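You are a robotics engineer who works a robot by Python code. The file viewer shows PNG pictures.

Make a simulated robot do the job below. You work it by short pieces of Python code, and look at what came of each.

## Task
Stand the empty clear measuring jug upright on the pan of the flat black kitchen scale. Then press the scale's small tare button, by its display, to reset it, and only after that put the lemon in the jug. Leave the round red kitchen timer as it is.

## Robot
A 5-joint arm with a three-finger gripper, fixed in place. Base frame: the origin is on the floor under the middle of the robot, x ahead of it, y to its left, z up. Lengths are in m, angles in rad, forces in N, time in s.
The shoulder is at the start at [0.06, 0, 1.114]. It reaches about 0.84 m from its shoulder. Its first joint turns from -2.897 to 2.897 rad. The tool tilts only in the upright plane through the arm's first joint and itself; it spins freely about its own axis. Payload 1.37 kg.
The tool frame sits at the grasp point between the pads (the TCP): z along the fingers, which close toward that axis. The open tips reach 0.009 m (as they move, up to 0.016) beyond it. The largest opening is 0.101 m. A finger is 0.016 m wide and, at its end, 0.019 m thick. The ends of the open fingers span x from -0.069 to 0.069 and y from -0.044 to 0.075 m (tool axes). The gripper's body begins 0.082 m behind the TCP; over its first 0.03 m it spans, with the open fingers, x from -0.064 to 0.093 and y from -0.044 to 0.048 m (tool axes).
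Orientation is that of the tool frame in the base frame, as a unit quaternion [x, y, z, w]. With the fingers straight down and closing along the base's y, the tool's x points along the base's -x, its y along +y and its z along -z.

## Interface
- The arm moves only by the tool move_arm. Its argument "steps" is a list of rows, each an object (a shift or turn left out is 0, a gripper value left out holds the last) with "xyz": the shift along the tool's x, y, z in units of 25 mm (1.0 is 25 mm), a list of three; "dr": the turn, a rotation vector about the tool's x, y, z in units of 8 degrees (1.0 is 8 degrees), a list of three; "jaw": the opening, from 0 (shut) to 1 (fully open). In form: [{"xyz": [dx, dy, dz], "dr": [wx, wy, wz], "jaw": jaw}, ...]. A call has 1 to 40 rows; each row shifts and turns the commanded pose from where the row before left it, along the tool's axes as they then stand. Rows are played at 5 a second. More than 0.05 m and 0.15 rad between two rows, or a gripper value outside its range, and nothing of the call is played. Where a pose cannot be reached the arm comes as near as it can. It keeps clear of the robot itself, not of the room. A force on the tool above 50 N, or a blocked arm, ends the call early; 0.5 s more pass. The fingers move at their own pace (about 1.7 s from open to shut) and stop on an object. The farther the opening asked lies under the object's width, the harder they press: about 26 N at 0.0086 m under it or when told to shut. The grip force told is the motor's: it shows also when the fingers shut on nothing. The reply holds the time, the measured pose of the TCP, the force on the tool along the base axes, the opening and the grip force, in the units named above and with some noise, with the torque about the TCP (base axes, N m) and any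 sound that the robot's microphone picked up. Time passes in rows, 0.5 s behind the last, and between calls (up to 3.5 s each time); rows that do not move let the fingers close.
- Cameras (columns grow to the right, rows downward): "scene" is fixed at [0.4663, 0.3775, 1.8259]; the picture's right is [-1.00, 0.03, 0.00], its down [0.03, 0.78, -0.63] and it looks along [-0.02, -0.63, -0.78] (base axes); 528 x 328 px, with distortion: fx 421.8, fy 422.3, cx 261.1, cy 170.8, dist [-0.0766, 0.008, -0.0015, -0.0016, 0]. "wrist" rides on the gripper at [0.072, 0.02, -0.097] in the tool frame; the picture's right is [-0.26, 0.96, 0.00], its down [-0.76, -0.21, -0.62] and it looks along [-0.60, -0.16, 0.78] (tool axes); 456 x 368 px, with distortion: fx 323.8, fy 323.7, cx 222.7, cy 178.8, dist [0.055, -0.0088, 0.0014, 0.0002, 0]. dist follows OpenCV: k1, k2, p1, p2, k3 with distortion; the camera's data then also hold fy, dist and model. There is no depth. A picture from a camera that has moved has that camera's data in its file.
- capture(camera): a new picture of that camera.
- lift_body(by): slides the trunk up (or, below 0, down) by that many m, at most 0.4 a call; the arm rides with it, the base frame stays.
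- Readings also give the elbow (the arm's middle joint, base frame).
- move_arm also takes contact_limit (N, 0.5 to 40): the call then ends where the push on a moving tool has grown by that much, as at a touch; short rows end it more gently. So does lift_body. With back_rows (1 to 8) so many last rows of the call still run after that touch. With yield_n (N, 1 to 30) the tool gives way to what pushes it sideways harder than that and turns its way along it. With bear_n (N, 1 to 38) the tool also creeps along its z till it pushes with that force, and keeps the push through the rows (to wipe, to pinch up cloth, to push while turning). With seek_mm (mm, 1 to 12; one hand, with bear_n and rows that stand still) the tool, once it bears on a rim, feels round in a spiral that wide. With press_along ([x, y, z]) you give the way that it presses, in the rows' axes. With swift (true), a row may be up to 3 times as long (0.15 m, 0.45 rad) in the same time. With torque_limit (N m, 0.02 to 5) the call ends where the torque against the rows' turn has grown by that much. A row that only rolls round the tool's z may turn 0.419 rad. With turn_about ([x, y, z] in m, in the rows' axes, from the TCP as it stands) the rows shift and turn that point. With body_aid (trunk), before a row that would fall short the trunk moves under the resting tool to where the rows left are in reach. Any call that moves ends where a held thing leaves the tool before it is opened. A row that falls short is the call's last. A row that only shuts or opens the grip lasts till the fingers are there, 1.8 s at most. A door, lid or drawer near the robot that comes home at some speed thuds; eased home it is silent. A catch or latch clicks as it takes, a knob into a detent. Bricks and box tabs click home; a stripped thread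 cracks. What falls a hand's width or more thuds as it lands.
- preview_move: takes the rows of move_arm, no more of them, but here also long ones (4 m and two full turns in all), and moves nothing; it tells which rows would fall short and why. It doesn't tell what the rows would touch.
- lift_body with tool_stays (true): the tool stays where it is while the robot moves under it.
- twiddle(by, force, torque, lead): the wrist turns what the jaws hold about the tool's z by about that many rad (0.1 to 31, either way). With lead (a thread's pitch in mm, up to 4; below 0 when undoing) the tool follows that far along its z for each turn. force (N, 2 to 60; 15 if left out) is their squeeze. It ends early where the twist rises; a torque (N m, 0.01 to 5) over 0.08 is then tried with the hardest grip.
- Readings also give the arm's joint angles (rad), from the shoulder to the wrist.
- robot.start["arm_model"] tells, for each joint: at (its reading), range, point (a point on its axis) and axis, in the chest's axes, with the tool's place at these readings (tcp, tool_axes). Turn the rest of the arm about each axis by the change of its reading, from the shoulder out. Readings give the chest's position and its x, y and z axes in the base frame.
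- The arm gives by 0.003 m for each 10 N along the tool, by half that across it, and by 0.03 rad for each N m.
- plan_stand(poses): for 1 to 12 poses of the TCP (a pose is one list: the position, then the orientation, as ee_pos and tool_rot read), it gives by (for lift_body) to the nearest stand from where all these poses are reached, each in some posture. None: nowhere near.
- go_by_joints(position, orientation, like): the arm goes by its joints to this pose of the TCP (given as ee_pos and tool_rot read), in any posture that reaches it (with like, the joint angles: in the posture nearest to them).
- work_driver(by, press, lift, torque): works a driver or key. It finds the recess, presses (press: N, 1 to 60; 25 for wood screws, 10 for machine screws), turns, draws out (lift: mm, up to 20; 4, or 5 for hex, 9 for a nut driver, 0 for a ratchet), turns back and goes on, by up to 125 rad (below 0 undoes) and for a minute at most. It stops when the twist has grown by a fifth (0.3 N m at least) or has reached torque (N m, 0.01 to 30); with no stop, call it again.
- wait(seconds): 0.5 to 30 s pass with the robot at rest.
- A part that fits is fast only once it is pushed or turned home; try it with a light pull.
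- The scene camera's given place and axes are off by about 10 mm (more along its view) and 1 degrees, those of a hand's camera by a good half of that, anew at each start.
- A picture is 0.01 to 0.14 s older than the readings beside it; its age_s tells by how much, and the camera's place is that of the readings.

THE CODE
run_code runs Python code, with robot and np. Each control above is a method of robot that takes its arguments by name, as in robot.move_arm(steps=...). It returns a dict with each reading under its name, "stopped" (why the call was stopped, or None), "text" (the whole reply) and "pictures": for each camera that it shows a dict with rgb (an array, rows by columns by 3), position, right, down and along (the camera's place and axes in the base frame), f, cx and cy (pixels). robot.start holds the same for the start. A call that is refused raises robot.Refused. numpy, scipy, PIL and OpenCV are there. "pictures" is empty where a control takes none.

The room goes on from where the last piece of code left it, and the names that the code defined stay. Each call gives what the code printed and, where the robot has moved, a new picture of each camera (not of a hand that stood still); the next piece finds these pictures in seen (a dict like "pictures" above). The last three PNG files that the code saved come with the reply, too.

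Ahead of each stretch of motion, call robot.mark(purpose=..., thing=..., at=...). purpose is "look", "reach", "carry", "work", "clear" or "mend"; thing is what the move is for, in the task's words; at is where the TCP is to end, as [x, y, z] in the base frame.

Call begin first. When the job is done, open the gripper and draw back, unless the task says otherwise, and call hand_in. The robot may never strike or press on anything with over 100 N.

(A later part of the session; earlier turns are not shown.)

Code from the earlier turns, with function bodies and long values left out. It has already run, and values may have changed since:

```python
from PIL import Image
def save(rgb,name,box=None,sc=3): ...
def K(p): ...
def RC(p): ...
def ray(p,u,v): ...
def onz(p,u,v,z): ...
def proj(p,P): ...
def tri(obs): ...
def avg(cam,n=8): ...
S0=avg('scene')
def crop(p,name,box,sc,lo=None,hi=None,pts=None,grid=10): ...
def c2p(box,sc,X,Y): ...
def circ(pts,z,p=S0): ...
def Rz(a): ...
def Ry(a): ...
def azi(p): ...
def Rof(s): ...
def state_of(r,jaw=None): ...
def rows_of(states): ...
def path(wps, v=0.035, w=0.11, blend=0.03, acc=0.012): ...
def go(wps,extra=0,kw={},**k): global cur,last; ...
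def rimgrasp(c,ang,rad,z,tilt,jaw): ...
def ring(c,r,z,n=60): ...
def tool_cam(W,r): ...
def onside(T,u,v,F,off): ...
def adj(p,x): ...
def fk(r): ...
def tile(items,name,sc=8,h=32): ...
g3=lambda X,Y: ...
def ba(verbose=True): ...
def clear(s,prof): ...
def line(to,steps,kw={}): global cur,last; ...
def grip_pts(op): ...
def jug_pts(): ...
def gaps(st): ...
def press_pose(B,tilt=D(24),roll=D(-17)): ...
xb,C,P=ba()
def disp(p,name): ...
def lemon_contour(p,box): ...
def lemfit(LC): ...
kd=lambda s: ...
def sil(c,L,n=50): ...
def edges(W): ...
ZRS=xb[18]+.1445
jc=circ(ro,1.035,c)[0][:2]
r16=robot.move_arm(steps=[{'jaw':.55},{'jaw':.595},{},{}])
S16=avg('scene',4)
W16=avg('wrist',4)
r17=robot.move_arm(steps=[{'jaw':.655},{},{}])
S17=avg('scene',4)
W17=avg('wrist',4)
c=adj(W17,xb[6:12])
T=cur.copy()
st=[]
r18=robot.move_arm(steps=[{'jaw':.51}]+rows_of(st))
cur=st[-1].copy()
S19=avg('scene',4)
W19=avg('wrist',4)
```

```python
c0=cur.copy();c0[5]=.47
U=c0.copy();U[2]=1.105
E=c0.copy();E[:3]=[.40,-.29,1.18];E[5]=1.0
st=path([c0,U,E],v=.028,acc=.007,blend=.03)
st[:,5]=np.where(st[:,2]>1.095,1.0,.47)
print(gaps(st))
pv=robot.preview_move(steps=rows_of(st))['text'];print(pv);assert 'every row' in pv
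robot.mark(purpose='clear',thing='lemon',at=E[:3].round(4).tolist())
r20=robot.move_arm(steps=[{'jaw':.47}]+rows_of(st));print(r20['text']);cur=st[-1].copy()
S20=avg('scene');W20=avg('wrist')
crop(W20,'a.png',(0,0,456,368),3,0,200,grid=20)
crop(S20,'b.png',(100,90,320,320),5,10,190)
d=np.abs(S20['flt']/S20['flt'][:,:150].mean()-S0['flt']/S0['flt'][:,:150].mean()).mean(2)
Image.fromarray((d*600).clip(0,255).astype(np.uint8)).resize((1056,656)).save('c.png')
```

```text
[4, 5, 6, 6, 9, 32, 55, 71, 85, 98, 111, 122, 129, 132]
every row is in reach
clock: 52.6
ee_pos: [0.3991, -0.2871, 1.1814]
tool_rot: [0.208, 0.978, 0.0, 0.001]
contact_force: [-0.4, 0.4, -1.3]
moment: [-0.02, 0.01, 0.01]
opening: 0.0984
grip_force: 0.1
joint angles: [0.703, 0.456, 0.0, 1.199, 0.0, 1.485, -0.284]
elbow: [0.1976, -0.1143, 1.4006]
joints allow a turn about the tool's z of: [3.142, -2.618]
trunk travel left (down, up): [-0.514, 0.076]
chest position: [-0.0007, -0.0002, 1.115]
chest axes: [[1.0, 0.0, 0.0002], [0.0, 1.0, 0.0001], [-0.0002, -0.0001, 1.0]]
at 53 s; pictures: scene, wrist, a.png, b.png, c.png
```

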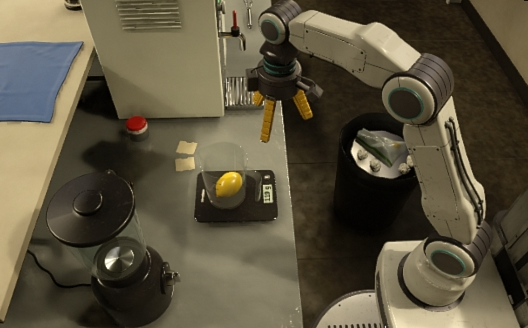

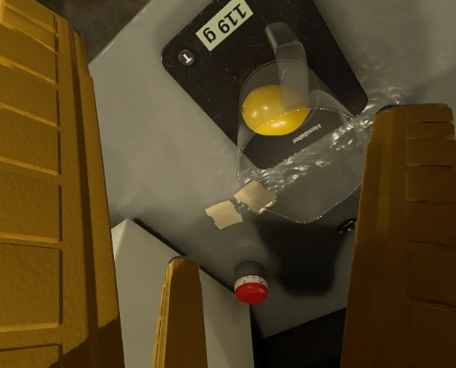

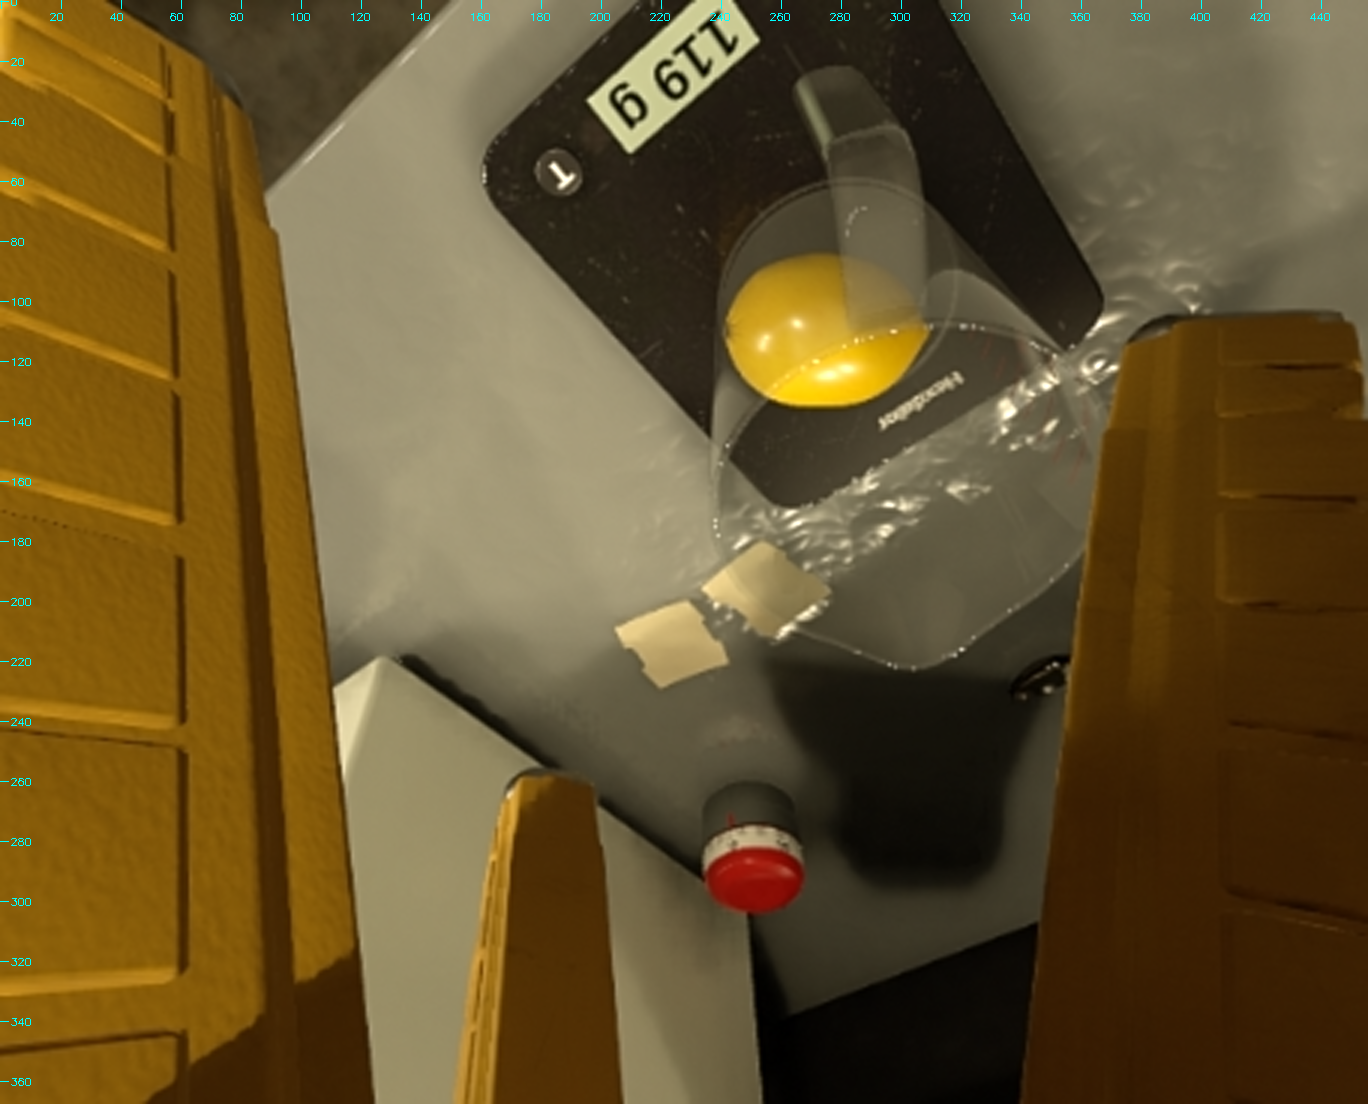

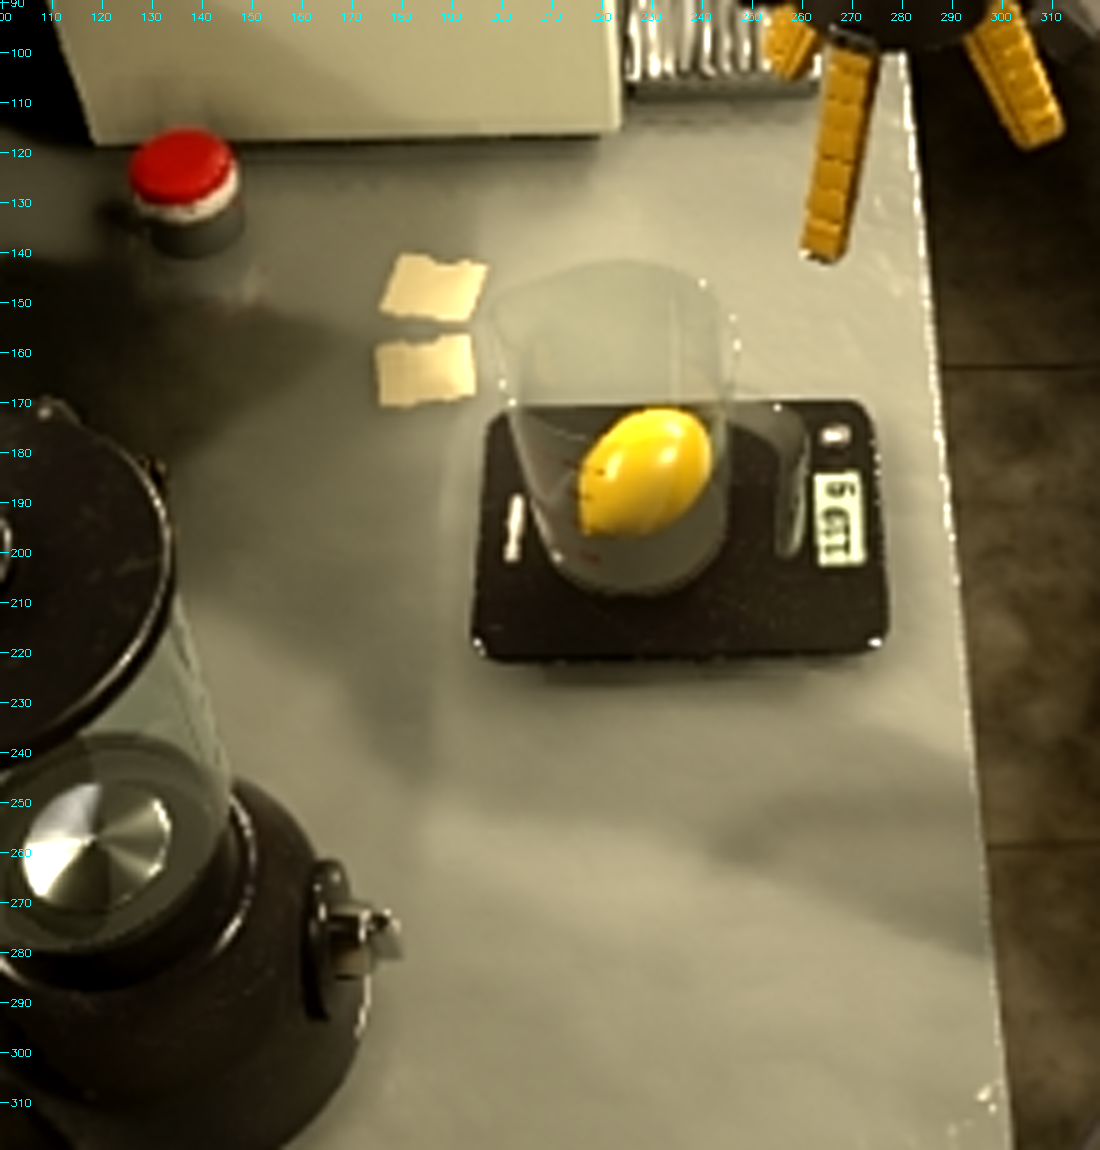

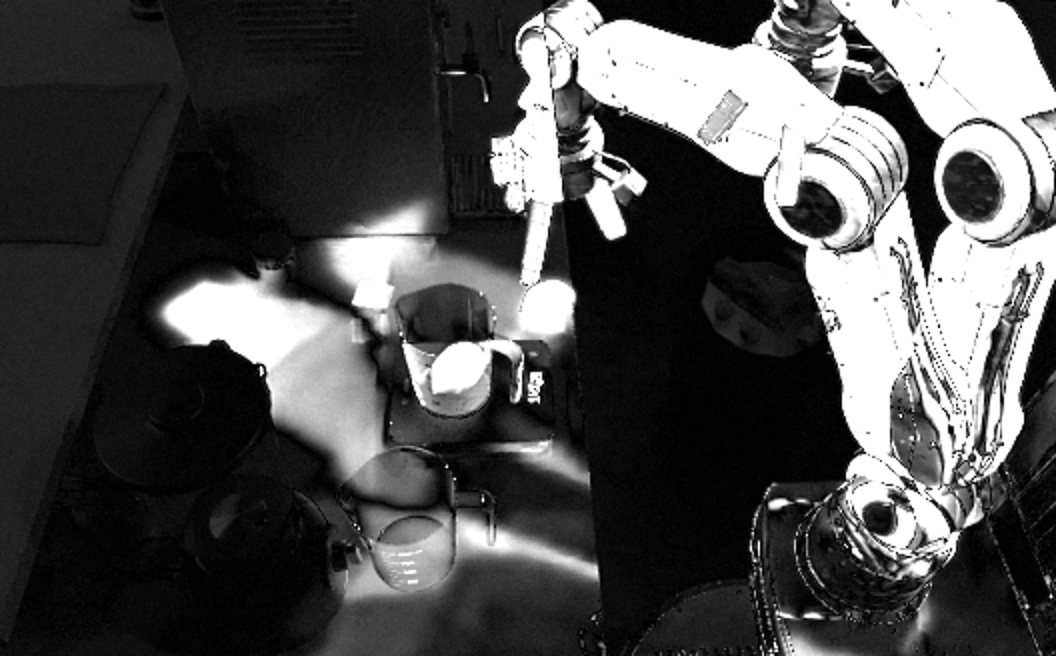

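Request:
hand_in()

```text
Handed in.
```

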